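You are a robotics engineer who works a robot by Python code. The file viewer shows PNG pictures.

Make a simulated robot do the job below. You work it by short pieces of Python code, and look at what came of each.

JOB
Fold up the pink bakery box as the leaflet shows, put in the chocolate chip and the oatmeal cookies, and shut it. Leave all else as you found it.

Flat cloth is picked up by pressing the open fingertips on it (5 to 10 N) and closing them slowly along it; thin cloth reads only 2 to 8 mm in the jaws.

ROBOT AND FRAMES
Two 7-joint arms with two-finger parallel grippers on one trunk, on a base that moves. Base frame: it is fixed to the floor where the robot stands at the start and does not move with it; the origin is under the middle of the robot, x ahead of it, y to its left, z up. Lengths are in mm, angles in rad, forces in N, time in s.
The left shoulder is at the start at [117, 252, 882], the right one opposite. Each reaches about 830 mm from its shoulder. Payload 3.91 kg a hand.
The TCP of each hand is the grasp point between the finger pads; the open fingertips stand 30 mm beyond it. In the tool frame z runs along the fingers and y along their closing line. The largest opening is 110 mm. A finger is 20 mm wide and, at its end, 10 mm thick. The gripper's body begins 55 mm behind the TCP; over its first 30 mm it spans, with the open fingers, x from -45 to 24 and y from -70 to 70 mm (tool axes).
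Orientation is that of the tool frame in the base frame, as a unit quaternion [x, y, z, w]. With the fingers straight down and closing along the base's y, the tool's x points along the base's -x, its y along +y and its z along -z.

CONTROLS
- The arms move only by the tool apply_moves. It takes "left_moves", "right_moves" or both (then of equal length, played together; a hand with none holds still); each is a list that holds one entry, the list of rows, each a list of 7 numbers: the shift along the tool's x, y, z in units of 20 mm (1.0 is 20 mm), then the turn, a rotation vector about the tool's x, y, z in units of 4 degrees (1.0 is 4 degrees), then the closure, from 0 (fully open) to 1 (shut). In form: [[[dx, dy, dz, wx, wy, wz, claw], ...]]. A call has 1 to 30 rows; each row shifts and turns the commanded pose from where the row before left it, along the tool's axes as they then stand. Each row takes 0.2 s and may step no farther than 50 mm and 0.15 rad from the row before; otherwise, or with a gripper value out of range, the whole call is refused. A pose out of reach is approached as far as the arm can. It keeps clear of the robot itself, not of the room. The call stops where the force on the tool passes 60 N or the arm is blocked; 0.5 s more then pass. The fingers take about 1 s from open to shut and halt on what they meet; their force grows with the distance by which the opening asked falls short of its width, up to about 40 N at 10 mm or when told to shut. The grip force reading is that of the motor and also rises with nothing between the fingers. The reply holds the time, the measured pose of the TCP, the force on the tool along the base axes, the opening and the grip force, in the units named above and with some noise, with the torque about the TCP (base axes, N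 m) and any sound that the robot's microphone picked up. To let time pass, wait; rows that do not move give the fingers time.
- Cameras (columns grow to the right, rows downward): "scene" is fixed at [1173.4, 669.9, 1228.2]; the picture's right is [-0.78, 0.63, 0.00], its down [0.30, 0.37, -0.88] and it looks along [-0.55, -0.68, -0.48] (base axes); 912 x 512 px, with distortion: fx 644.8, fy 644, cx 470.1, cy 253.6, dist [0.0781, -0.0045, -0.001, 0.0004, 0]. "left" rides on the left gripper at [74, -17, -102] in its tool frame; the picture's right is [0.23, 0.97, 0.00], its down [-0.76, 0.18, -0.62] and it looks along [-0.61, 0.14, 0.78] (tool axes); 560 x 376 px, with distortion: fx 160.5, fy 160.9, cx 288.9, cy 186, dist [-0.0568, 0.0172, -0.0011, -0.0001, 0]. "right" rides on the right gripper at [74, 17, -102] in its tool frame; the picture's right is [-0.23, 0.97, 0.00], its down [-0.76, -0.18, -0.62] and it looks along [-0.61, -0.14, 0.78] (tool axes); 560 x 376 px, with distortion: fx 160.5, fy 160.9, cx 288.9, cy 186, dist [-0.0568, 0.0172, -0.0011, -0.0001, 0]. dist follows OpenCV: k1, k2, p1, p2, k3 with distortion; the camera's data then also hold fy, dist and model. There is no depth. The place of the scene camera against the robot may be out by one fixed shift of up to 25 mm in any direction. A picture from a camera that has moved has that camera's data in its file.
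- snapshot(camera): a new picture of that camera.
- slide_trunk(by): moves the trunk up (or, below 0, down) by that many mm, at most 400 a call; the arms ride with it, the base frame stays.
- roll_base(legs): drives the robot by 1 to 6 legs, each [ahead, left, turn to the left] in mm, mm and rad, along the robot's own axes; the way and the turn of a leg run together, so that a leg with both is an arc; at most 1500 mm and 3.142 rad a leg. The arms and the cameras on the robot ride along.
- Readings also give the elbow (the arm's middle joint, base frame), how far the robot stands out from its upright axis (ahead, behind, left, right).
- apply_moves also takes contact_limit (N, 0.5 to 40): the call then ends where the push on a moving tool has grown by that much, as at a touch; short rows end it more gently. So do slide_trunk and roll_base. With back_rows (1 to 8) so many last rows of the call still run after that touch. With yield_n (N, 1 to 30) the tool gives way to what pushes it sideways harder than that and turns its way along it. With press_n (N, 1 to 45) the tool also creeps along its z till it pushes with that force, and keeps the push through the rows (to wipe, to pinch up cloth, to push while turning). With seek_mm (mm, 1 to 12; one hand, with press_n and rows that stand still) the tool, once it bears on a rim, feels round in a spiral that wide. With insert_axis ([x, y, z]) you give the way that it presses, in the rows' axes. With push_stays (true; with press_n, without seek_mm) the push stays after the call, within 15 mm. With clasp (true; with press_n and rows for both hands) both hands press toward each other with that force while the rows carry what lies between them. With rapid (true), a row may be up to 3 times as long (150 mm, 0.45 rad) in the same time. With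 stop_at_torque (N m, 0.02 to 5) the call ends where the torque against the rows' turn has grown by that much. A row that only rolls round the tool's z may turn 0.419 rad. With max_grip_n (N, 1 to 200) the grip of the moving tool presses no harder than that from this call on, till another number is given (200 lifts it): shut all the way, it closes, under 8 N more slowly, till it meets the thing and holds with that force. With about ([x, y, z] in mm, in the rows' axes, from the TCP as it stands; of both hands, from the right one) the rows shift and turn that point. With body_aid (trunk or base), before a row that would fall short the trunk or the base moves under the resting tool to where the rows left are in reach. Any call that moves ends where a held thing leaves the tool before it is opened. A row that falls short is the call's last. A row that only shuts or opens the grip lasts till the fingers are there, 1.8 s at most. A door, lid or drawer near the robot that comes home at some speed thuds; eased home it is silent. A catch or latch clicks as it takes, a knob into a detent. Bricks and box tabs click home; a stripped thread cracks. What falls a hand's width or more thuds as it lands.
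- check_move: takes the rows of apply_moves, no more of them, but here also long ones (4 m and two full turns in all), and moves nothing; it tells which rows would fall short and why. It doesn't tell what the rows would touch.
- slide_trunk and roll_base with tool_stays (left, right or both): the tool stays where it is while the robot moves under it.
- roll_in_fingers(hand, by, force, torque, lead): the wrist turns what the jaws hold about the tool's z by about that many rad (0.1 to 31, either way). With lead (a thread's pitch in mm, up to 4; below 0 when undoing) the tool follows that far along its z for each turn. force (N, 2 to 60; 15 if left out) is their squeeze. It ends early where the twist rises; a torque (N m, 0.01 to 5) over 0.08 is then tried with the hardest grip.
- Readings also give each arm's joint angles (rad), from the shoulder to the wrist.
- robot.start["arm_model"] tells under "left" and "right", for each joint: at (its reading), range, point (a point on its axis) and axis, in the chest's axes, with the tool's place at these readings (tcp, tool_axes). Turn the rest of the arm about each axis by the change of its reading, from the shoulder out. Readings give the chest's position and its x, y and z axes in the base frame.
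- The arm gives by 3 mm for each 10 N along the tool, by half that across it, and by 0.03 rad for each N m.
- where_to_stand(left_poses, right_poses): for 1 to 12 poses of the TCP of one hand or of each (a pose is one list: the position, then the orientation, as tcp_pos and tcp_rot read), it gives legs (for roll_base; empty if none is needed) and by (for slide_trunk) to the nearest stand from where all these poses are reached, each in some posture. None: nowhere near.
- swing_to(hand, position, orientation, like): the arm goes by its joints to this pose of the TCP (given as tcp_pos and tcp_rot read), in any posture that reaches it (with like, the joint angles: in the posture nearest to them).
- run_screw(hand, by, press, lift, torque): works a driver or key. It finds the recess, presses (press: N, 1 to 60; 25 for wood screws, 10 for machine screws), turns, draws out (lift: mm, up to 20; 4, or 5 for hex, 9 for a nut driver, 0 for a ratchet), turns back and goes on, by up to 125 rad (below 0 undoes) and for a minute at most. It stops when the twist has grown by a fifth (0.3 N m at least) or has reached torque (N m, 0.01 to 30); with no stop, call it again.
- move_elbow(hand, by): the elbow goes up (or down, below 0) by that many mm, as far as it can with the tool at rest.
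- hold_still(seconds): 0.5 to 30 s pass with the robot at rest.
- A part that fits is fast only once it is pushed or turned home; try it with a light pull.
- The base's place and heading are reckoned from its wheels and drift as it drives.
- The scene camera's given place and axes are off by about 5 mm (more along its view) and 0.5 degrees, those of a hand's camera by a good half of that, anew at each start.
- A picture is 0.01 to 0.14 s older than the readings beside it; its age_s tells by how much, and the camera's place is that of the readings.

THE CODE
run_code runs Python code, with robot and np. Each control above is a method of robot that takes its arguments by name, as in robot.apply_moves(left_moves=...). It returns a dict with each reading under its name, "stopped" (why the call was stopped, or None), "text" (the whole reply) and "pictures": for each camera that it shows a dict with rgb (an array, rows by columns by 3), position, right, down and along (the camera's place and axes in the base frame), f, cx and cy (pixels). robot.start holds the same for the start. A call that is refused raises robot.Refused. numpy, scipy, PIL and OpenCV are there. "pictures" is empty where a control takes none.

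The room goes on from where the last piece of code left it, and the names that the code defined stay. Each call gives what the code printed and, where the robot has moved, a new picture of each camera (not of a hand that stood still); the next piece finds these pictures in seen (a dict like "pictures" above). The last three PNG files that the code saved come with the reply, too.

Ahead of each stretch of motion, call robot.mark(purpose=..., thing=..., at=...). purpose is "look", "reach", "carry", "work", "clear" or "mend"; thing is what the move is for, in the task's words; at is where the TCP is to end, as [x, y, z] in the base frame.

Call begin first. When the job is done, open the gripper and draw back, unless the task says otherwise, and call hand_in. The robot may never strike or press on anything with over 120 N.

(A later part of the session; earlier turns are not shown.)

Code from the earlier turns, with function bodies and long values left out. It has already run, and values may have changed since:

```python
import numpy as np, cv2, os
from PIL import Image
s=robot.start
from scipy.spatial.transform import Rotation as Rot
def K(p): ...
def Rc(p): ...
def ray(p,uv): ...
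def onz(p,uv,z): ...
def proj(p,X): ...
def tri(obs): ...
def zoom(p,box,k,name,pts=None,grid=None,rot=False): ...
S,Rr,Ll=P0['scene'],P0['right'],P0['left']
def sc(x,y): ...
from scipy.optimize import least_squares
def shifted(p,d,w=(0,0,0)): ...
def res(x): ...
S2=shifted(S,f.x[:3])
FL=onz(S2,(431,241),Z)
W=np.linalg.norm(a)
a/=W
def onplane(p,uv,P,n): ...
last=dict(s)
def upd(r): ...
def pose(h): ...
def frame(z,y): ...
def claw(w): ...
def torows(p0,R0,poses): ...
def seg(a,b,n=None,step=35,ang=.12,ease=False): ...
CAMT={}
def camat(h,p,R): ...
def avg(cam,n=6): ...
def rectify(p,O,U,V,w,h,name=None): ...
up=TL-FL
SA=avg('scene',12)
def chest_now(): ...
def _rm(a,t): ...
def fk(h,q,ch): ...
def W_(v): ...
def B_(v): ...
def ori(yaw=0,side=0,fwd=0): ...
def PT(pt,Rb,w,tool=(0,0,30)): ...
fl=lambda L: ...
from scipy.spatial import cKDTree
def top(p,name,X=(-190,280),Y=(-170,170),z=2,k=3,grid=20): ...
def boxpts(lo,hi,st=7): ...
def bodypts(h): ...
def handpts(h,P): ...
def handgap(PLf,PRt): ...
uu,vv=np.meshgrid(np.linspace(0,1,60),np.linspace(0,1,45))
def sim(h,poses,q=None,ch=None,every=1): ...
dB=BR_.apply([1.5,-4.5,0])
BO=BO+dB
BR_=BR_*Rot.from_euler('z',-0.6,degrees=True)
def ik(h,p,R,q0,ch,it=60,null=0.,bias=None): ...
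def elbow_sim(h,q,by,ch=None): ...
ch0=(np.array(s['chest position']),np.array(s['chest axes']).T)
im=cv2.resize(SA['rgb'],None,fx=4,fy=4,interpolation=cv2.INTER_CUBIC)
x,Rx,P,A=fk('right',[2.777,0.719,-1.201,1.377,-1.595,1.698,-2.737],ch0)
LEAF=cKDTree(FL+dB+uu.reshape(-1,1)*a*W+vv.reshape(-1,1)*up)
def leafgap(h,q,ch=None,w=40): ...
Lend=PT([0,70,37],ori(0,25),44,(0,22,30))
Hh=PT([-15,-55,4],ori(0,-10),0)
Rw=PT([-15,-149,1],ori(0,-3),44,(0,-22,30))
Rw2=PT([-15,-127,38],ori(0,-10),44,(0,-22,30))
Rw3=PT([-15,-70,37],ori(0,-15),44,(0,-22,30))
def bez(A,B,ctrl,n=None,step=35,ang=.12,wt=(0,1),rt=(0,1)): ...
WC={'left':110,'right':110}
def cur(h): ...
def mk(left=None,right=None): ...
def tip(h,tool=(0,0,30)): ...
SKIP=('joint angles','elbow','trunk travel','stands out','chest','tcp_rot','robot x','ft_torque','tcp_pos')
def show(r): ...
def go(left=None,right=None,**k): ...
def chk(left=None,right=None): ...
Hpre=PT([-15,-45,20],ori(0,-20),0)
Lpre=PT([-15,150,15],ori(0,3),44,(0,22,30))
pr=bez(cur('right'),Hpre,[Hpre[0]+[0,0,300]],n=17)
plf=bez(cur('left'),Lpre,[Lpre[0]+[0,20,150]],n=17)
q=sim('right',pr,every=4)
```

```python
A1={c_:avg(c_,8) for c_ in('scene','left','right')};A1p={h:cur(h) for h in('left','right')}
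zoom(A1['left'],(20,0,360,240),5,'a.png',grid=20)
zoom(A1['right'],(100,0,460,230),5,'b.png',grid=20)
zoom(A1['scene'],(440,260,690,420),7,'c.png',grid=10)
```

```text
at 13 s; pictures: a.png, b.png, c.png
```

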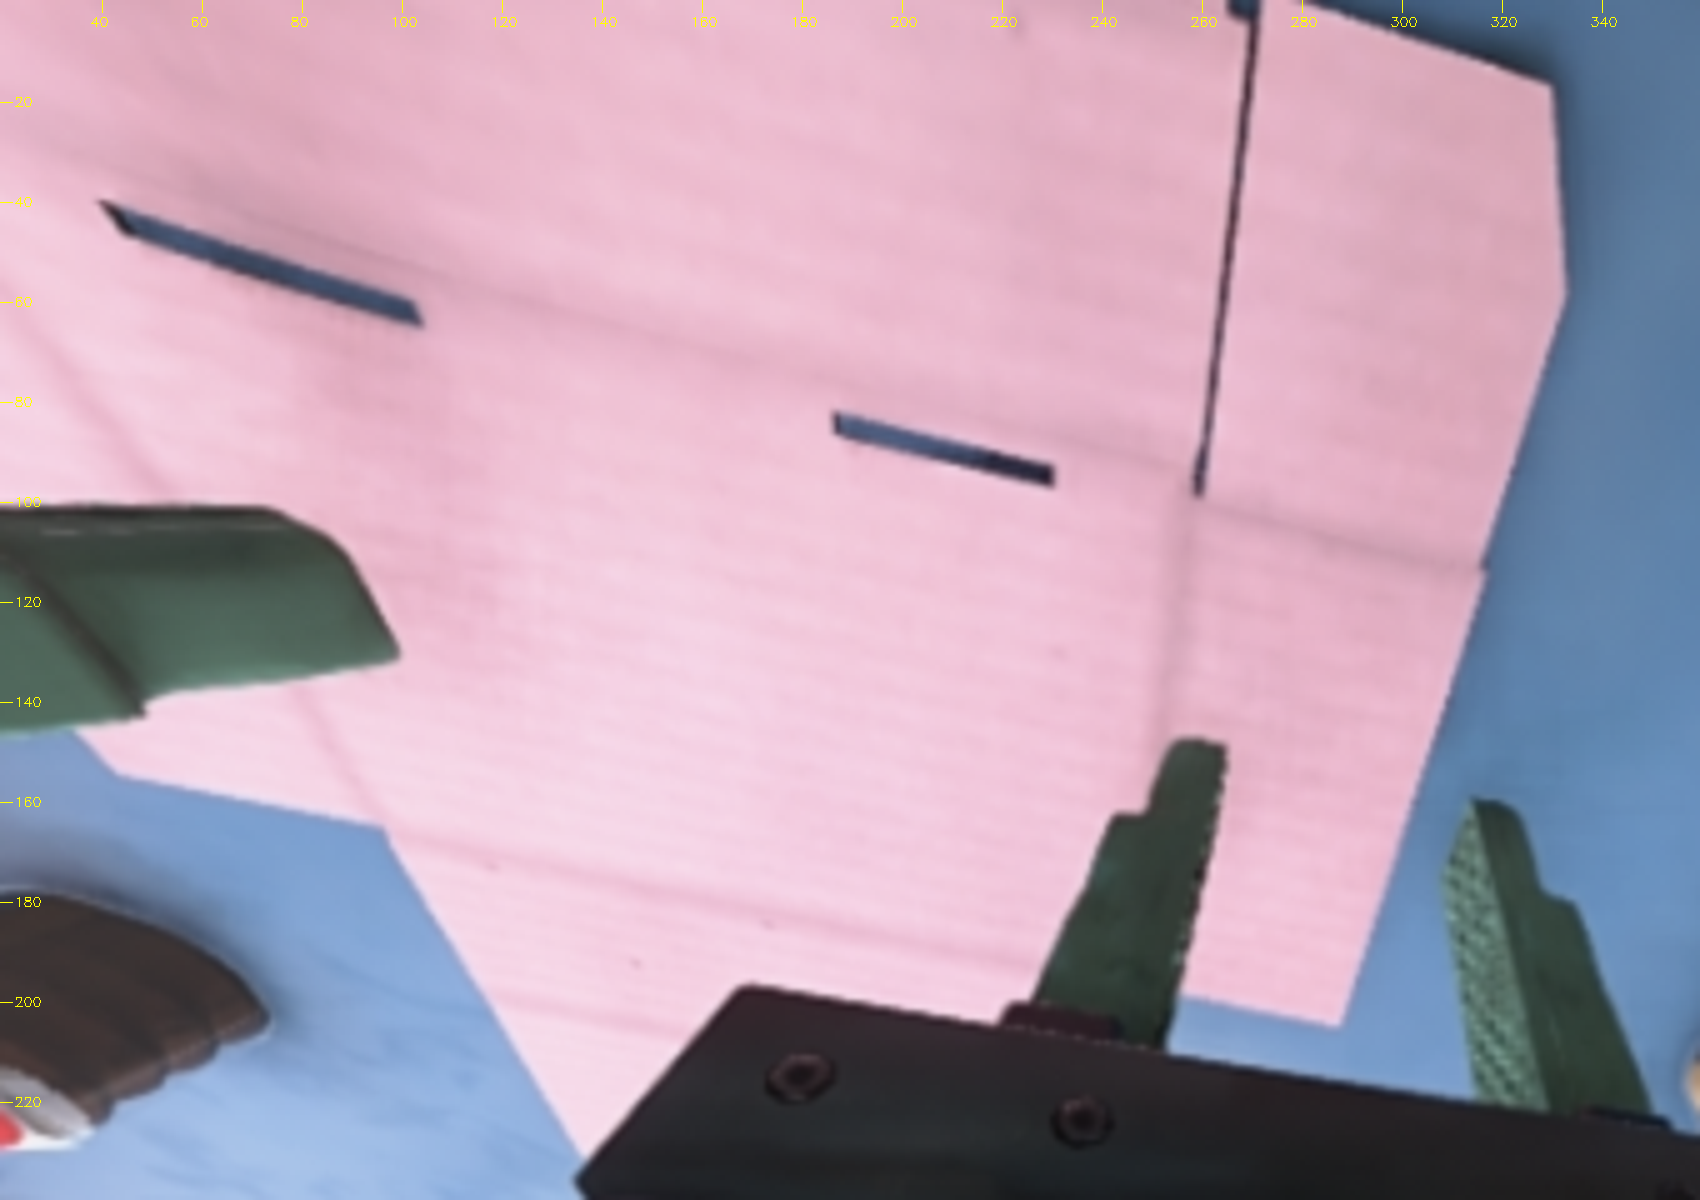

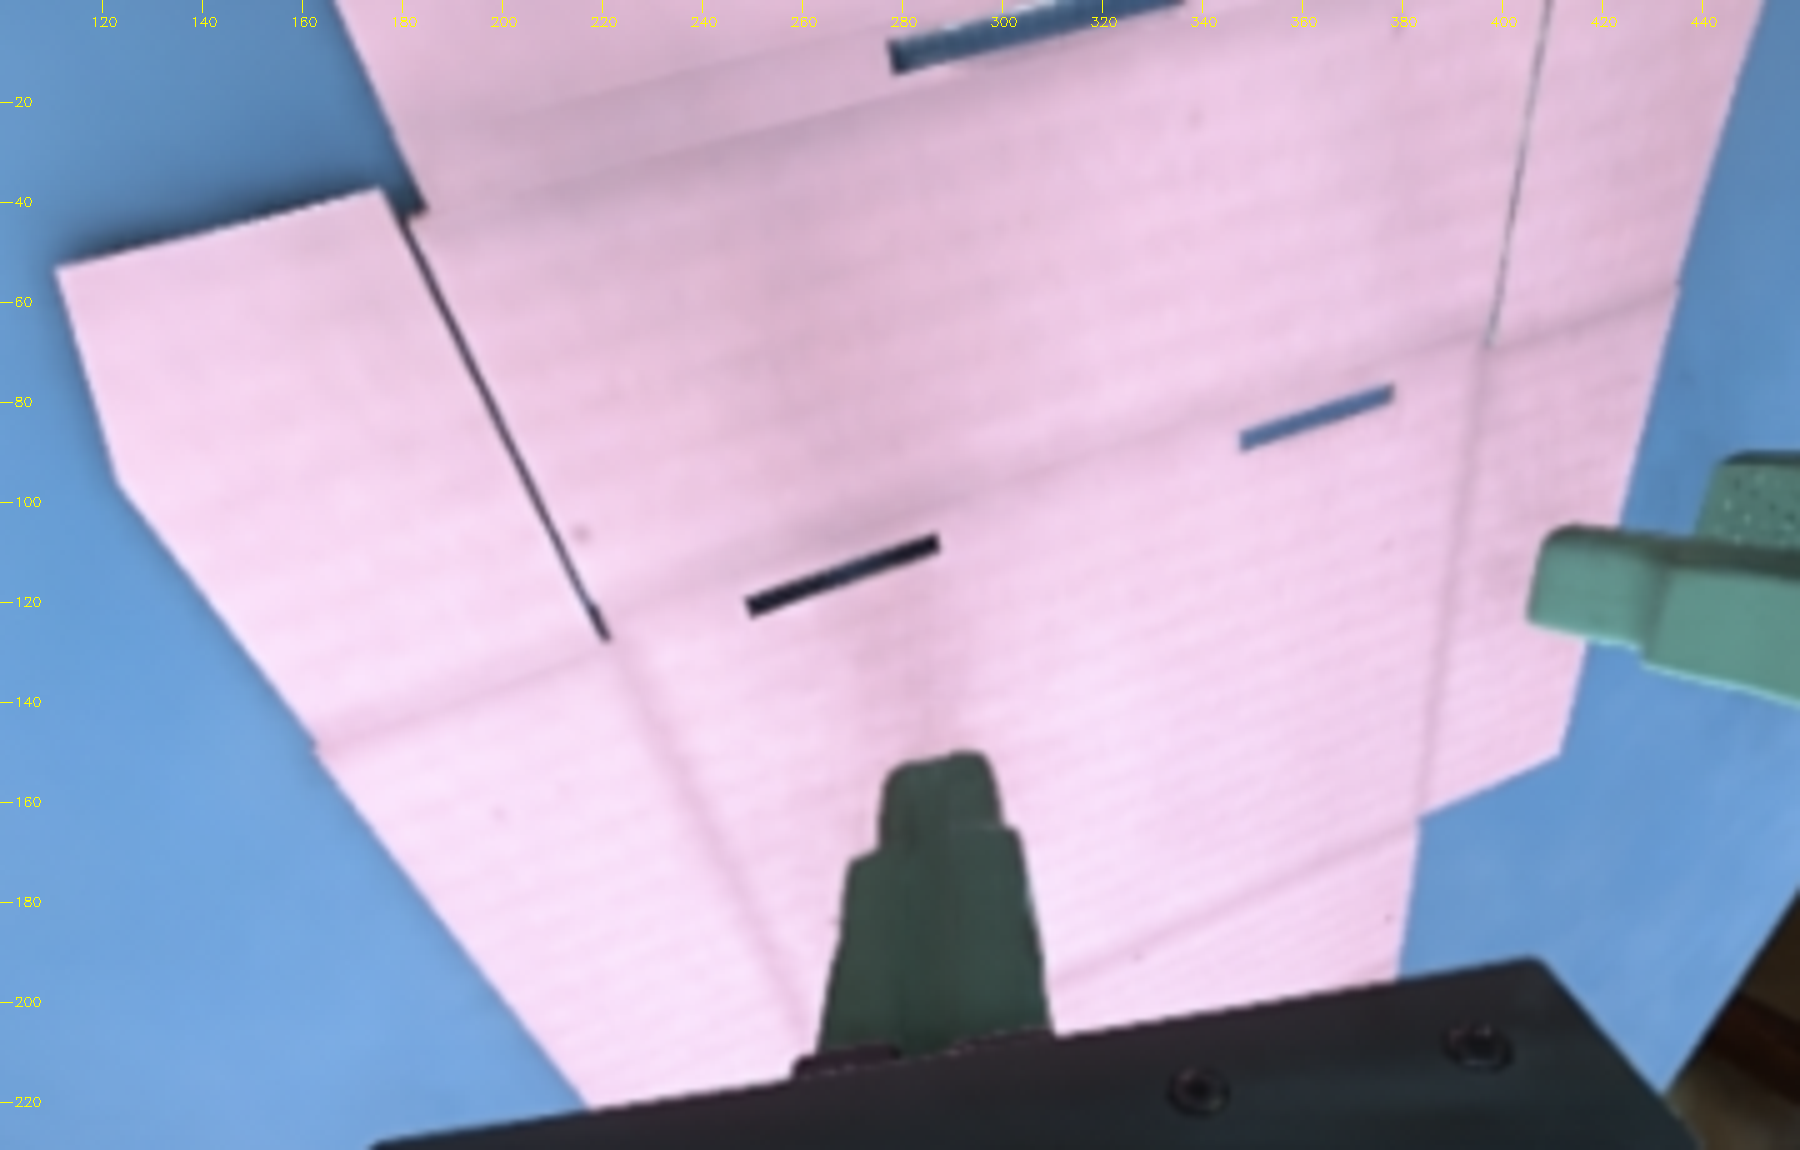

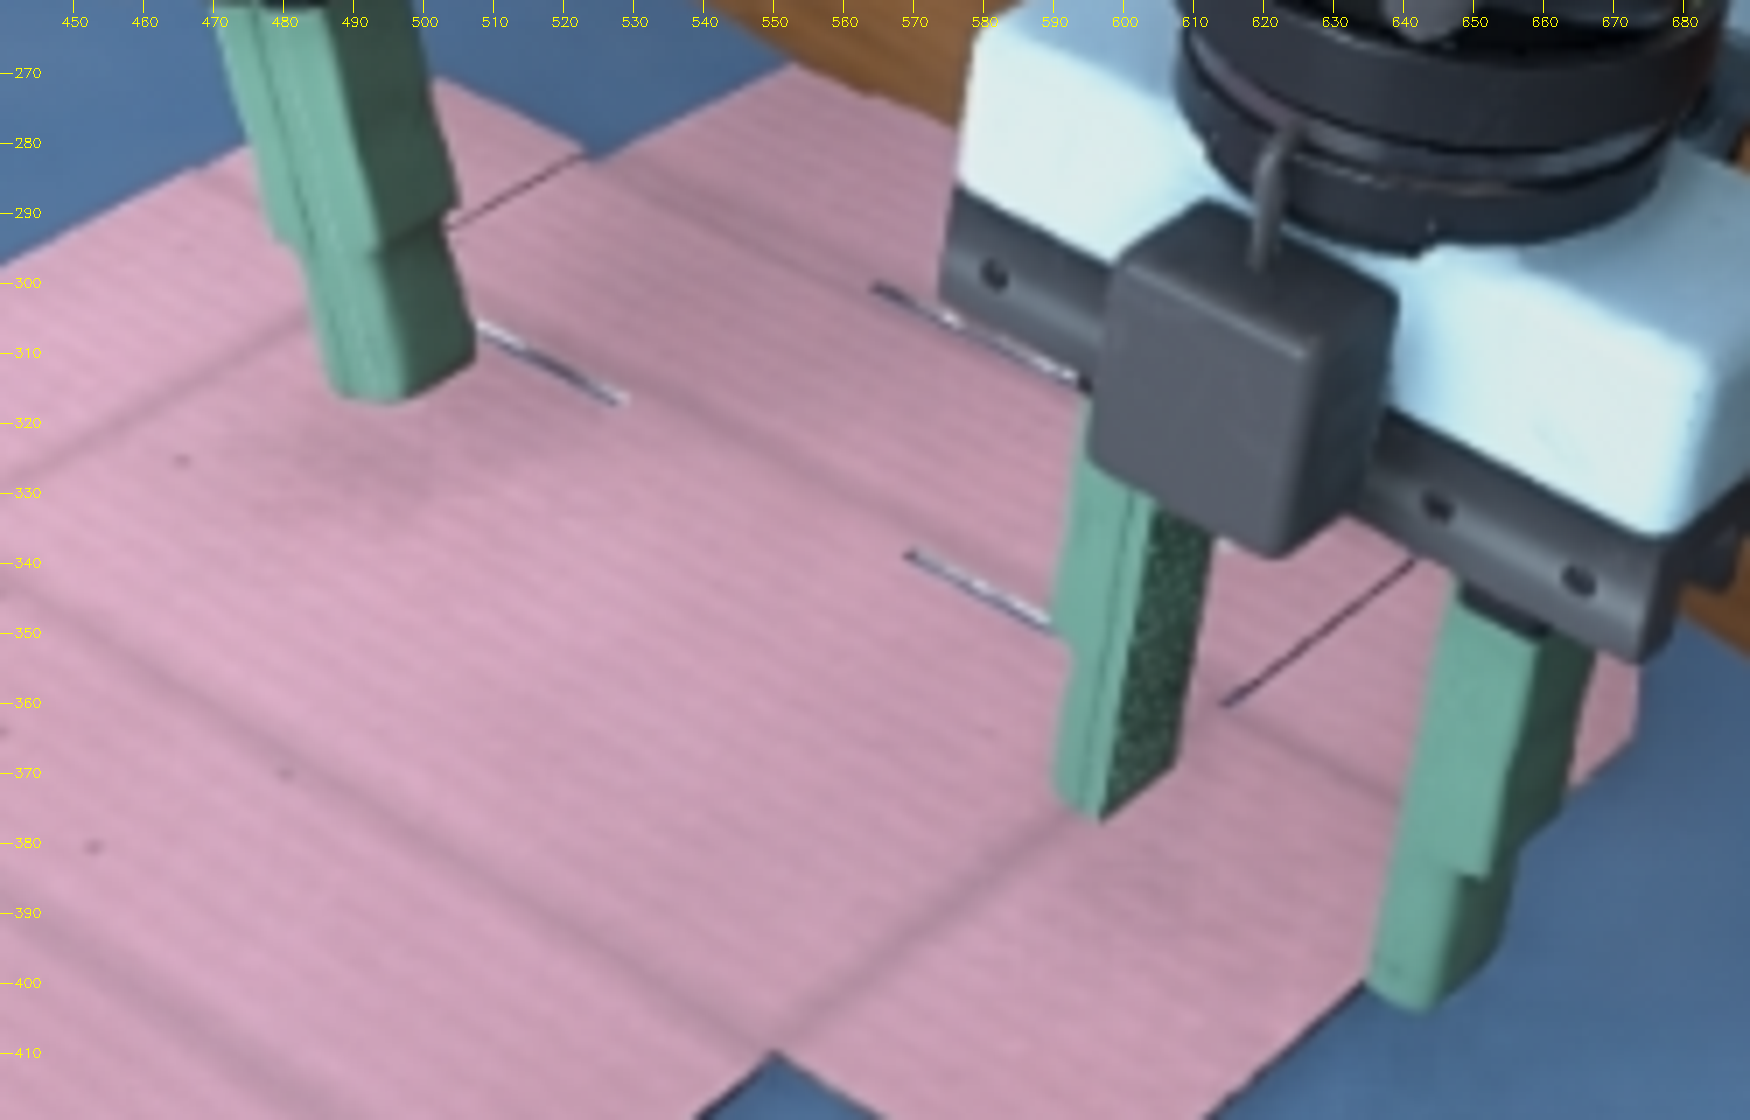

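```python
def zp(o,k): return lambda x,y:(o[0]+(x+.5)/k-.5,o[1]+(y+.5)/k-.5)
zl,zr,zs=zp((20,0),5),zp((100,0),5),zp((440,260),7);zl0=zp((150,120),6);zr0=zp((340,110),7)
OB={'left':[('sof',-1,zl(98,199)),('sob',-1,zl(121,232)),('sif',-1,zl(412,300)),('sib',-1,zl(426,329)),('sif',1,zl(833,410)),('sib',1,zl(834,434)),('sof',1,zl(1054,466)),('sob',1,zl(1054,488)),('slit',1,zl(1199,497)),('sf',1,zl(1488,570)),('sb',1,zl(1341,1026)),('bb',-1,zl(383,827)),('sb',-1,zl(117,774)),('ec',1,zl(1567,295)),('et',1,zl(1553,86))],
'right':[('sof',-1,zr(744,598)),('sob',-1,zr(751,620)),('sif',-1,zr(937,531)),('sib',-1,zr(941,551)),('sif',1,zr(1240,432)),('sib',1,zr(1241,453)),('sof',1,zr(1394,382)),('sob',1,zr(1393,402)),('slit',-1,zr(607,640)),('slit',1,zr(1489,349)),('sf',-1,zr(312,750)),('sf',1,zr(1680,287)),('sb',1,zr(1560,755)),('bb',1,zr(1420,817)),('ec',-1,zr(118,484)),('et',-1,zr(54,268)),('tsf',-1,zr(886,41)),('tsb',-1,zr(893,76)),('notch',-1,zr(428,211))],
'scene':[('inn',1,sc(1530,313)),('inn',-1,sc(1093,117)),('et',1,sc(1577,452)),('et',-1,sc(893,124)),('ec',1,sc(1574,497)),('slit',1,sc(1339,483)),('slit',-1,sc(858,234)),('sb',1,sc(1252,784)),('sb',-1,sc(492,311)),('bb',1,sc(1083,680)),('bb',-1,sc(600,380)),('lid',1,sc(579,1080)),('lid',-1,sc(103,660)),('sf',-1,sc(752,176))]}
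FT={'left':[((10,-21.85,30),zl(1227,745)),((10,21.85,30),zl(1472,797)),((-10,21.85,30),zl(1442,880)),((10,-54.85,30),zl0(470,126)),((-10,-54.85,30),zl0(468,240)),((10,54.85,30),zl0(1181,277)),((-10,54.85,30),zl0(1127,374))],
'right':[((10,0,30),zr(935,756)),((10,54.9,30),zr0(62,203)),((-10,54.9,30),zr0(65,333))]}
FS=[((-10,-21.85,30),zs(1101,822)),((10,-21.85,30),zs(1174,765)),((-10,21.85,30),zs(1366,988))]
D0={'sof':(-57,68),'sob':(-53,68),'sif':(-57,32),'sib':(-53,32),'slit':(-57,92),'sf':(-57,143),'sb':(57,143),'bb':(57,92),'ec':(-98,141),'et':(-118,132),'inn':(-171,86),'lid':(228,92),'tsf':(-119,23),'tsb':(-115,23),'notch':(-113,89)}
names=list(D0)
def toolR(h,p):
    o,r_,d_,a_=CAMT[h];return Rot.from_matrix(Rc(p).T@np.array([r_,d_,a_]))
def corr(h,p,x):
    if h=='scene': return shifted(p,x[:3],x[3:])
    R=toolR(h,p);return shifted(p,R.apply(x[:3]),R.apply(x[3:]))
def res(x):
    cs={h:corr(h,A1[h],x[6*i:6*i+6]) for i,h in enumerate(('left','right','scene'))}
    O=BO+[x[18],x[19],0];Rb=BR_*Rot.from_euler('z',x[20]);D=dict(zip(names,x[23:].reshape(-1,2)));r=[]
    for h,L in OB.items():
        X=[O+Rb.apply([D[k][0],sg*D[k][1],x[21]+x[22]*{'et':1,'ec':.67}.get(k,0)]) for k,sg,uv in L]
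        r+=list((proj(cs[h],X)-[l[2] for l in L]).ravel()/.5)
    for h,L in FT.items():
        p,R,w=A1p[h];r+=list((proj(cs[h],p+R.apply([l[0] for l in L]))-[l[1] for l in L]).ravel()/.6)
    p,R,w=A1p['left'];r+=list((proj(cs['scene'],p+R.apply([l[0] for l in FS]))-[l[1] for l in FS]).ravel()/.6)
    r+=list(x[:18]/([3]*3+[.006]*3+[3]*3+[.006]*3+[15]*3+[.015]*3))+[(D['sf'][0]+D['sb'][0])*10]
    return np.array(r)
x0=np.r_[np.zeros(21),2,0,np.array(list(D0.values()),float).ravel()]
fb=least_squares(res,x0,x_scale='jac');x=fb.x
print(np.sqrt(np.mean(fb.fun**2)),np.abs(fb.fun).max())
for i in range(3): print(x[6*i:6*i+3],np.degrees(x[6*i+3:6*i+6]))
print(x[18:20],np.degrees(x[20]),x[21:23]);print(dict(zip(names,x[23:].reshape(-1,2).round(1).tolist())))
CAL={h:x[6*i:6*i+6].copy() for i,h in enumerate(('left','right','scene'))}
```

```text
0.5906963744848693 2.33213724328427
[ 0.59 -0.56  1.68] [-0.01  0.29 -0.4 ]
[-0.78 -0.74  2.28] [-0.12  0.05 -0.13]
[-17.85  -9.64   4.44] [-0.19 -0.2  -0.07]
[-2.87  1.36] 0.33117291316651926 [0.98 0.79]
{'sof': [-55.2, 67.7], 'sob': [-51.8, 67.9], 'sif': [-55.3, 31.5], 'sib': [-51.8, 31.4], 'slit': [-55.9, 91.6], 'sf': [-56.0, 141.7], 'sb': [56.0, 141.9], 'bb': [56.6, 90.9], 'ec': [-94.9, 140.4], 'et': [-114.7, 130.5], 'inn': [-167.9, 84.8], 'lid': [225.7, 91.5], 'tsf': [-116.8, 23.3], 'tsb': [-113.4, 23.2], 'notch': [-112.0, 88.5]}
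at 13 s; pictures: none, as the robot has not moved
```

```python
BO=BO+[x[18],x[19],x[21]-1.5];BR_=BR_*Rot.from_euler('z',x[20]);print(BO,BR_.as_euler('zyx',degrees=True))
def cam(h,n=4): return corr(h,avg(h,n),CAL[h])
def vdown(R): return [float(v) for v in R.inv().apply([0,0,-1])]
Hh=PT([-15,-54,3.5],ori(0,-20),0,(0,-10,30))
robot.mark(purpose='work',thing='pink bakery box (hold the base down)',at=Hh[0].tolist())
r=go(right=seg(cur('right'),Hh,n=3)+[Hh]*3,press_n=8,insert_axis=vdown(Hh[1]),push_stays=True)
print(tip('right',(0,-10,30)),last['right_joint angles'],leafgap('right',last['right_joint angles']))
```

```text
[732.7  228.51 778.98] [ 5.71  0.   -0.  ]
clock: 14.5 | left_force: [0.5, -0.2, 0.7] | left_mean force: [0.24, -0.17, 0.41] | left_gripper_width: 43.7 | left_grasp_force: 0.1 | right_force: [0.4, -2.4, 9.5] | right_mean force: [-0.25, -3.04, 12.32] | right_still pressing with: 8 | right_gripper_width: 0.0 | right_grasp_force: 28.8 | right joints allow a turn about the tool's z of: [4.887, -1.047]
   tips L [-12.19 127.83  17.26] R [-16.6  -44.59   4.82]
   err right [-1.74  0.05 -2.09] [-0.06 -0.1  -0.49]
[-16.68 -53.99   1.41] [2.026, 0.525, -1.738, 1.745, -1.559, 1.051, -1.939] [101.  14.  90.]
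at 15 s; pictures: scene, right
```

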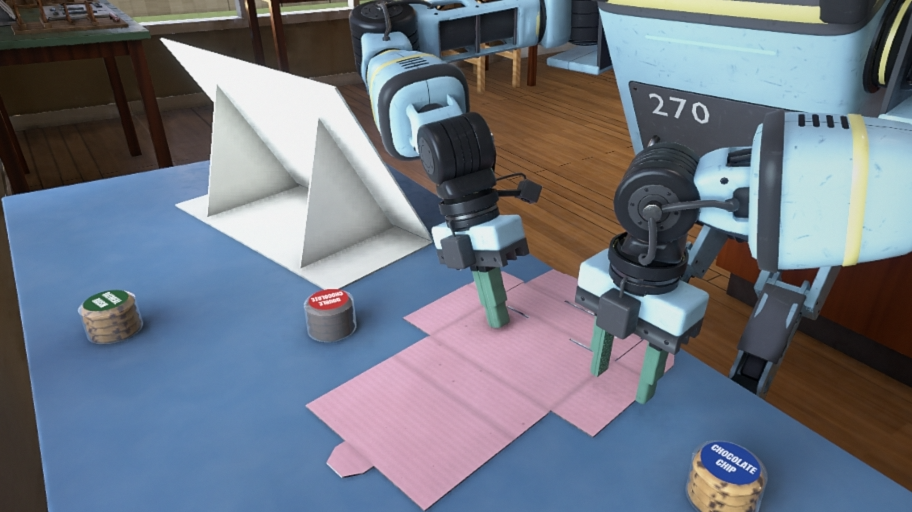

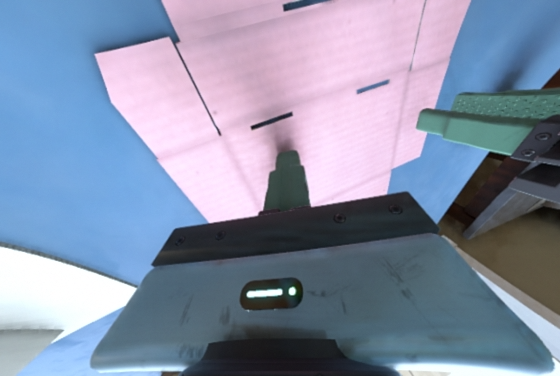

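```python
PADL=(0,22,30)
L1=PT([-15,145,2.5],ori(0,2.3),44,PADL);L2=PT([-15,144.5,-1],ori(0,2.3),44,PADL)
robot.mark(purpose='reach',thing='left side wall of the box',at=L2[0].tolist())
r=go(left=seg(cur('left'),L1,n=4)+seg(L1,L2,n=6),contact_limit=2)
print(tip('left',PADL),tip('left',(0,32,30)),tip('left',(0,-22,30)),last['left_ft_torque'])
pl_=cam('left');zoom(pl_,(230,120,350,210),10,'a.png',grid=10)
```

```text
clock: 16.6 | left_force: [1.3, 0.1, 0.3] | left_gripper_width: 43.7 | left_grasp_force: 0.1 | right_force: [1.6, -1.8, 6.5] | right_still pressing with: 8 | right_gripper_width: 0.0 | right_grasp_force: 28.8 | left joints allow a turn about the tool's z of: [4.189, -1.745] | stopped in row 8 (left hand): the force on the tool changed by as much as was asked; the commanded pose now lies on the row's line, as far along as the tool got
   tips L [-15.03 122.11   1.74] R [-16.6  -44.59   5.12]
   err left [ 0.09 -0.54  1.86] [0.25 0.22 0.01]
[-15.04 144.1    0.95] [-15.04 154.09   0.59] [-15.02 100.12   2.53] [0.03, -0.01, 0.03]
at 17 s; pictures: scene, left, a.png
```

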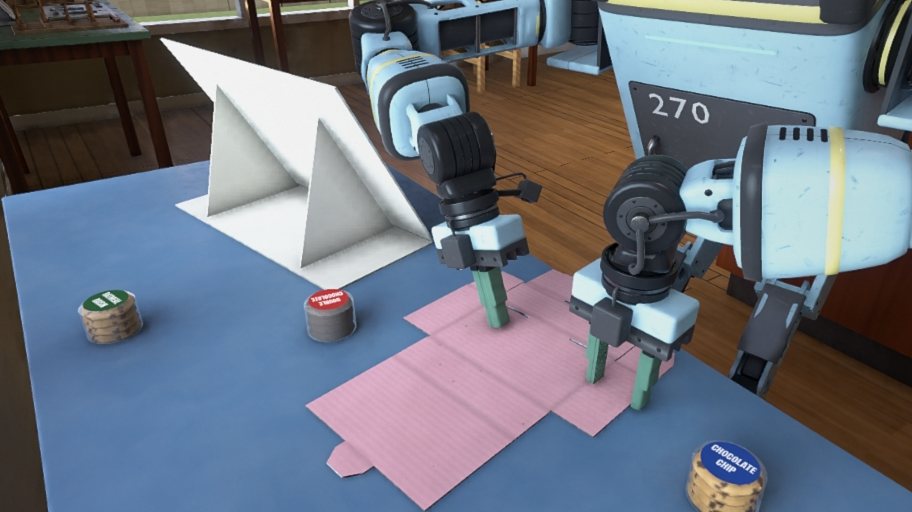

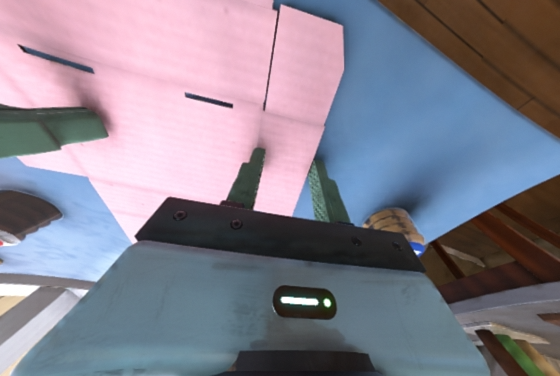

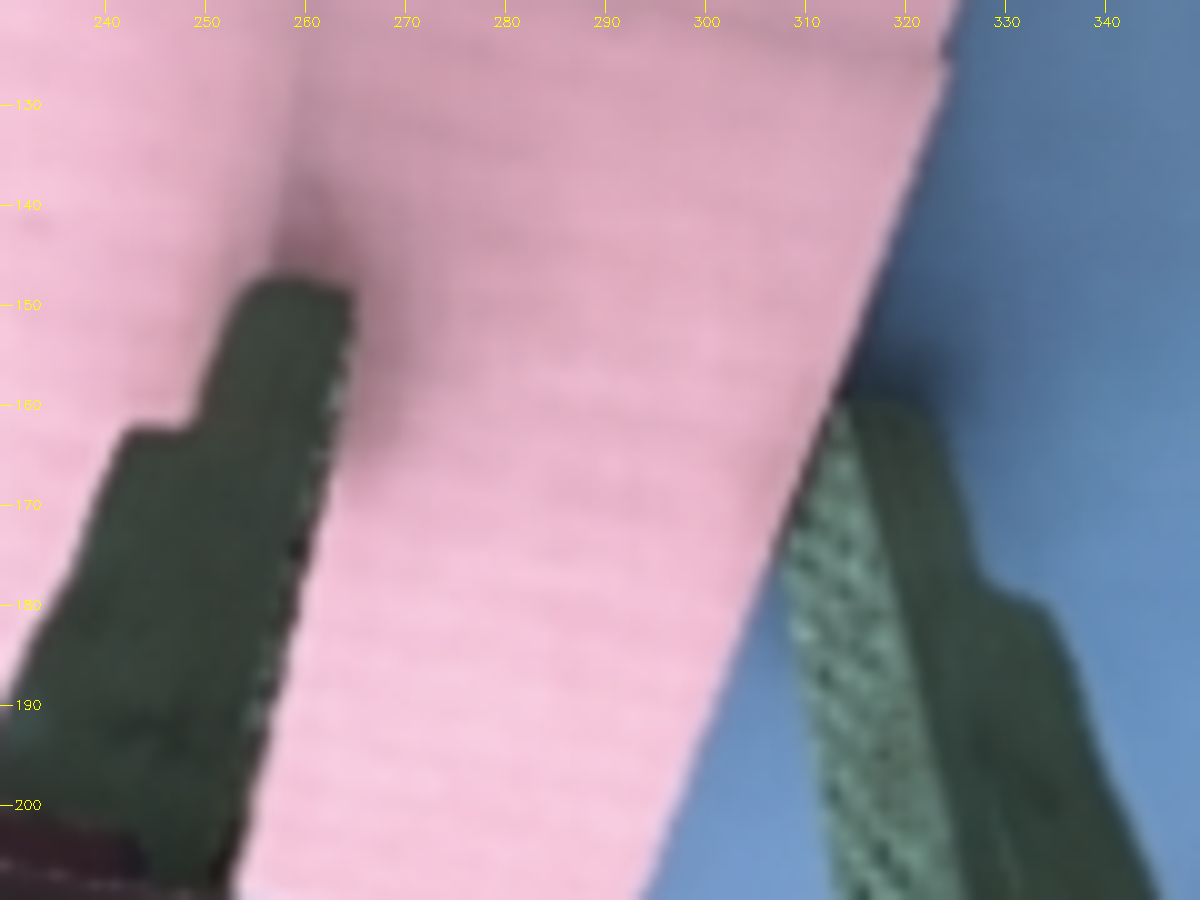

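```python
z_=zp((230,120),10)
e=[B_(onz(pl_,z_(*u),BO[2]+2.1)) for u in[(950,65),(832,400),(772,560),(637,898)]];print(e)
ye=(e[1][1]+e[2][1])/2
Rb=BR_.inv()*pose('left')[1];t0=tip('left',PADL)
L3=PT([t0[0],ye-1.3,t0[2]-.25],Rb,44,PADL)
robot.mark(purpose='work',thing='left side wall of the box (fold up)',at=PT([-15,76,37],ori(0,32),44,PADL)[0].tolist())
r=go(left=seg(cur('left'),L3,n=4))
print(tip('left',PADL),last['left_ft_torque'])
pl_=cam('left');zoom(pl_,(230,120,350,210),10,'a.png',grid=10)
```

```text
[array([-54.37, 141.81,   2.1 ]), array([-23.14, 142.26,   2.1 ]), array([ -4.89, 142.2 ,   2.1 ]), array([ 44.39, 141.18,   2.1 ])]
clock: 17.6 | left_force: [1.9, 4.2, 2.8] | left_gripper_width: 44.0 | left_grasp_force: 1.2 | right_force: [0.8, -3.6, 9.5] | right_still pressing with: 8 | right_gripper_width: 0.0 | right_grasp_force: 28.4 | left joints allow a turn about the tool's z of: [4.189, -1.745]
   tips L [-16.13 120.23   1.93] R [-16.69 -44.53   4.9 ]
   err left [-1.1   1.17  0.45] [ 0.23 -0.01 -0.  ]
[-16.14 142.22   1.23] [0.12, -0.05, -0.06]
at 18 s; pictures: scene, a.png
```

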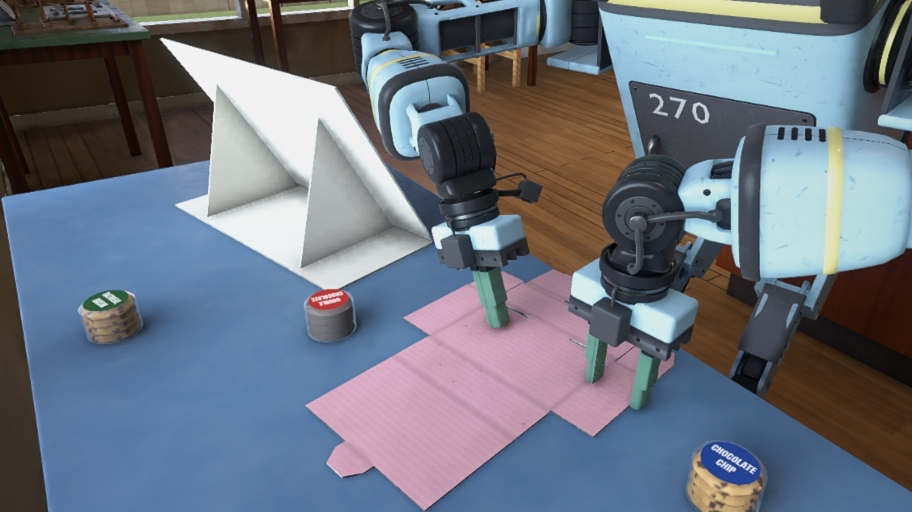

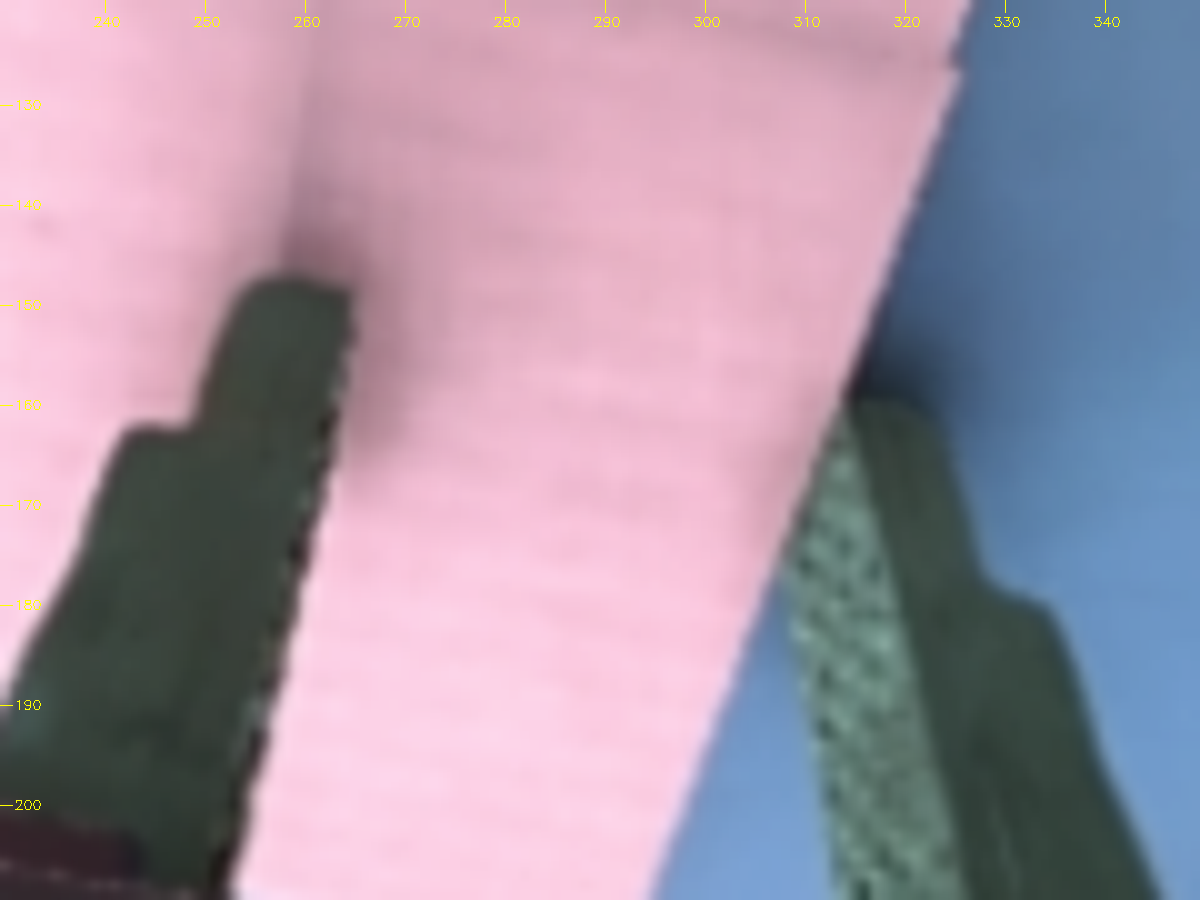

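```python
def arcpts(sg,t0,hy,hz,angs,drs,tilts,w,pad):
    v=np.array([sg*t0[1]-hy,t0[2]-hz]);r0=np.linalg.norm(v);a0=np.arctan2(v[1],v[0])
    return [PT([t0[0],sg*(hy+(r0-dr)*np.cos(a0+np.radians(an))),hz+(r0-dr)*np.sin(a0+np.radians(an))],ori(0,sg*tl),w,pad) for an,dr,tl in zip(angs,drs,tilts)]
angs=np.array([1,3,6,10,15,20,26,32,38,44,50,55.])
path=arcpts(1,tip('left',PADL),91,1.5,angs,.5+angs/55*1.0,2.1+angs/55*8,44,PADL)
r=go(left=path);print(tip('left',PADL))
zoom(cam('scene'),(440,260,700,450),6,'a.png',grid=10)
```

```text
clock: 20.5 | left_force: [0.4, 0.3, -0.3] | left_gripper_width: 43.9 | left_grasp_force: 0.0 | right_force: [0.6, -2.4, 8.7] | right_still pressing with: 8 | right_gripper_width: 0.0 | right_grasp_force: 28.5 | left joints allow a turn about the tool's z of: [4.189, -1.745]
   tips L [-14.35  96.95  46.21] R [-16.69 -44.48   4.92]
   err left [ 1.75 -1.    0.25] [-0.24 -0.04  0.16]
[-14.41 118.59  42.26]
at 21 s; pictures: scene, left, a.png
```

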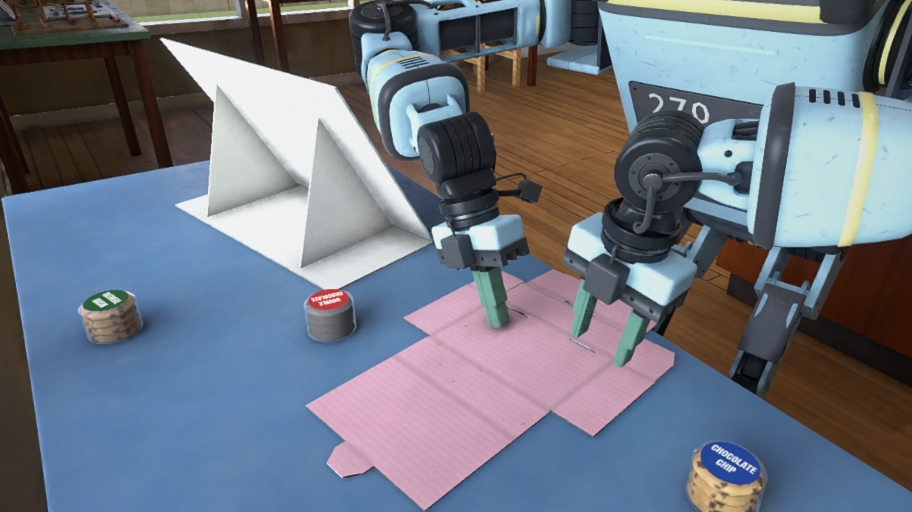

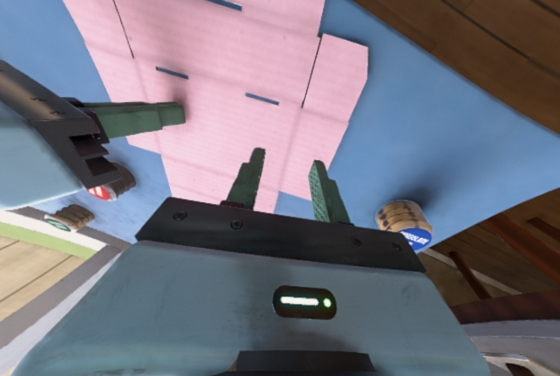

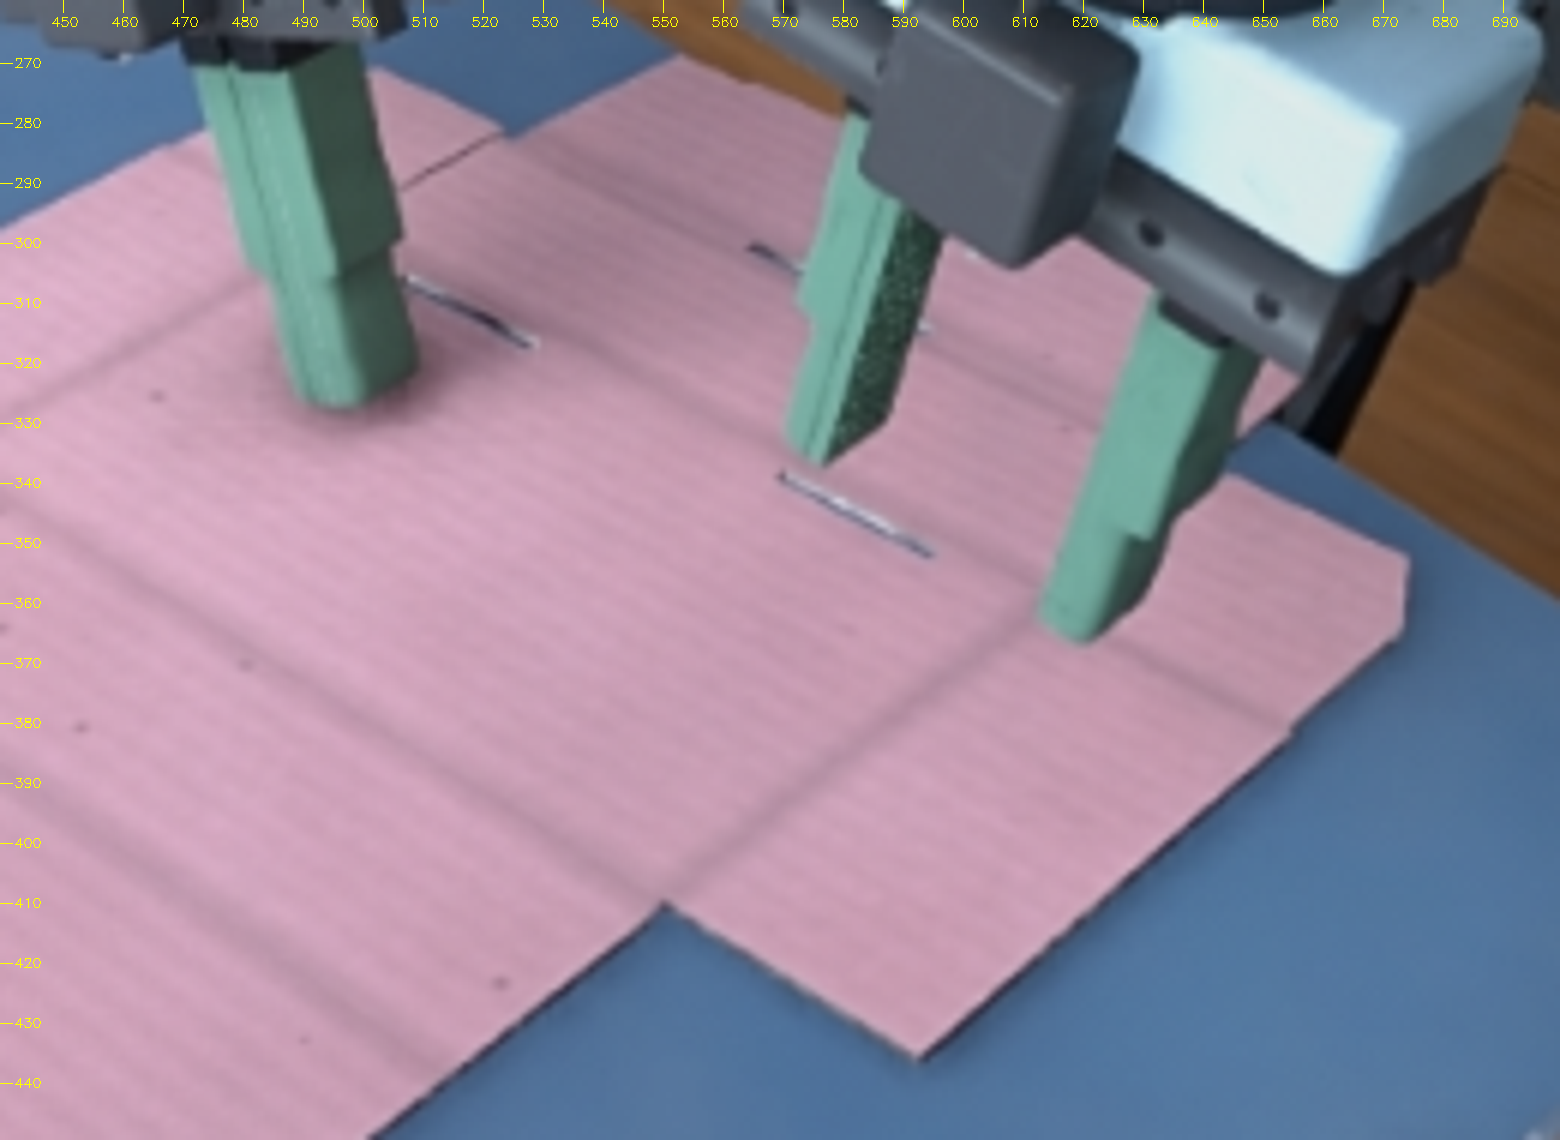

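```python
BO[2]+=0.5
Sc=corr('scene',SA,CAL['scene']);Lc=cam('left')
def edgepts(p,A,B,n=12,half=12,z=0,ch=lambda c_:c_[...,2]-c_[...,0]):
    A=np.array(A,float);B=np.array(B,float);d=(B-A)/np.linalg.norm(B-A);nn=np.array([-d[1],d[0]]);out=[]
    from scipy.ndimage import map_coordinates,gaussian_filter1d
    im=ch(p['rgb'].astype(float));o=np.arange(-half,half,.1)
    for t in np.linspace(0,1,n):
        Q=A+(B-A)*t+o[:,None]*nn;uv=proj(p,W_(np.c_[Q,np.full(len(o),z)]))
        g=np.abs(gaussian_filter1d(map_coordinates(im,[uv[:,1],uv[:,0]],order=1,mode='nearest'),8,order=1));out.append(Q[g.argmax()])
    return np.array(out)
e1=edgepts(Sc,(-125,170),(-100,300),6);e2=edgepts(Sc,(-178,-120),(-200,-240),6);e3=edgepts(Lc,(-132,120),(-108,250),6)
print(e1,e2,e3);E=np.vstack([e1,e2]);kk=np.polyfit(E[:,1],E[:,0],1);print(kk,np.degrees(np.arctan(kk[0])),e3[:,0]-np.polyval(kk,e3[:,1]))
TE0=W_([kk[1],0,0]);TER=BR_*Rot.from_euler('z',-np.arctan(kk[0]));BO_0,BR_0=BO.copy(),BR_
# trial of the slid-out stand (no motion)
hb=(B_(pose('right')[0]),BR_.inv()*pose('right')[1])
BO,BR_=TE0+TER.apply([45,0,0]),TER;print(BO,BO_0)
Hn=(W_(hb[0]),BR_*hb[1],0)
q=sim('right',seg(cur('right'),Hn,n=8),every=100)
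PADR=(0,-22,30)
Lh=PT([-58,136,-10],ori(0,30),44,PADL);Le=PT([-45,70,37],ori(0,32),44,PADL);Lho=PT([-10,54,1.5],ori(0,25),0,(0,10,30))
Rh=PT([-58,-136,-10],ori(0,-28),44,PADR);Re=PT([-45,-70,37],ori(0,-28),44,PADR)
ql=sim('left',seg(cur('left'),Lh),every=100);ql=sim('left',seg(Lh,Le)+seg(Le,Lho),ql,every=2)
q=sim('right',seg(Hn,Rh)+seg(Rh,Re),q,every=1);print(handgap(Le,Hn),handgap(Lho,Re))
BOn,BRn=BO,BR_;BO,BR_=BO_0.copy(),BR_0
```

```text
[[-126.47  170.28]
 [-117.05  195.43]
 [-112.25  221.47]
 [-107.15  247.45]
 [-102.15  273.45]
 [ -97.15  299.45]] [[-177.8  -120.04]
 [-182.6  -143.96]
 [-186.9  -167.98]
 [-191.89 -191.87]
 [-196.29 -215.87]
 [-200.89 -239.84]] [[-132.79  120.15]
 [-127.79  146.11]
 [-122.7   172.05]
 [-117.7   198.02]
 [-112.7   223.98]
 [-107.7   249.95]]
[   0.19 -155.11] 10.826362787833169 [-0.65 -0.62 -0.49 -0.46 -0.43 -0.39]
[623.18 209.06 779.48] [732.7  228.51 779.48]
  right 0 [ 2.03  0.54 -1.75  1.82 -1.6   1.04 -1.85] 0.0 elbow [ 628. -185. 1054.] leaf [104.  23.  94.]
  right 7 [ 2.03  0.62 -1.81  2.23 -1.91  1.06 -1.27] 0.0 elbow [ 617. -210. 1053.] leaf [116.  82. 126.]
  left 0 [ 2.03  0.67 -1.64  1.9   1.58 -1.25  1.17] 0.0 elbow [ 522.  643. 1059.] leaf [610. 402. 315.]
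  left 4 [ 1.84  0.97 -1.65  2.22  1.55 -0.98  0.98] 0.0 elbow [ 442.  708. 1024.] leaf [613. 483. 364.]
  left 0 [ 1.86  0.91 -1.63  2.22  1.56 -0.99  1.05] 0.0 elbow [ 459.  698. 1026.] leaf [613. 465. 343.]
  left 2 [ 1.91  0.79 -1.59  2.22  1.57 -1.01  1.18] 0.0 elbow [ 492.  671. 1033.] leaf [613. 428. 301.]
  left 4 [ 1.91  0.65 -1.65  2.05  1.49 -1.06  1.18] 0.0 elbow [ 522.  636. 1023.] leaf [607. 384. 273.]
  right 0 [ 2.01  0.73 -1.83  2.33 -1.97  1.01 -1.27] 0.0 elbow [ 599. -242. 1048.] leaf [134.  96. 114.]
  right 1 [ 1.98  0.85 -1.85  2.42 -2.03  0.96 -1.29] 0.0 elbow [ 577. -274. 1044.] leaf [156. 111. 105.]
  right 2 [ 1.96  0.97 -1.88  2.49 -2.08  0.91 -1.33] 0.0 elbow [ 548. -306. 1042.] leaf [183. 125. 102.]
  right 3 [ 1.99  0.89 -1.83  2.47 -2.03  0.94 -1.28] 0.0 elbow [ 567. -286. 1048.] leaf [167. 124. 114.]
  right 4 [ 2.02  0.82 -1.79  2.44 -1.98  0.97 -1.24] 0.0 elbow [ 585. -265. 1055.] leaf [152. 121. 127.]
  right 5 [ 2.06  0.74 -1.76  2.4  -1.93  0.99 -1.21] 0.0 elbow [ 600. -244. 1063.] leaf [141. 117. 142.]
39.503031753618075 47.21852676690185
at 21 s; pictures: none, as the robot has not moved
```

```python
BOn=TE0+TER.apply([44,22,0])
Hn=(BOn+BRn.apply(hb[0]),BRn*hb[1],0)
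path=seg(cur('right'),Hn,n=12,ease=True)
gp=[round(handgap(cur('left'),p)) for p in path];print(gp)
if chk(right=path) and min(gp)>15:
    robot.mark(purpose='carry',thing='pink bakery box (slide the flaps over the table edge)',at=Hn[0].tolist())
    r=go(right=path,press_n=8,insert_axis=vdown(Hn[1]),push_stays=True)
    BO,BR_=BOn.copy(),BRn
    top(cam('scene'),'a.png',X=(-200,280),z=1.5)
```

```text
[43, 42, 41, 40, 40, 39, 41, 45, 51, 57, 63, 69]
every row is in reach
clock: 23.4 | left_force: [0.5, 0.2, 0.0] | left_gripper_width: 43.9 | left_grasp_force: 0.0 | right_force: [3.0, -0.1, 6.5] | right_still pressing with: 8 | right_gripper_width: 0.0 | right_grasp_force: 29.2 | right joints allow a turn about the tool's z of: [4.887, -2.269]
   tips L [-14.24  97.04  45.41] R [-130.93  -28.56    4.88]
   err right [ 1.55 -1.54  0.4 ] [ 0.34 -0.19  0.33]
at 23 s; pictures: scene, right, a.png
```

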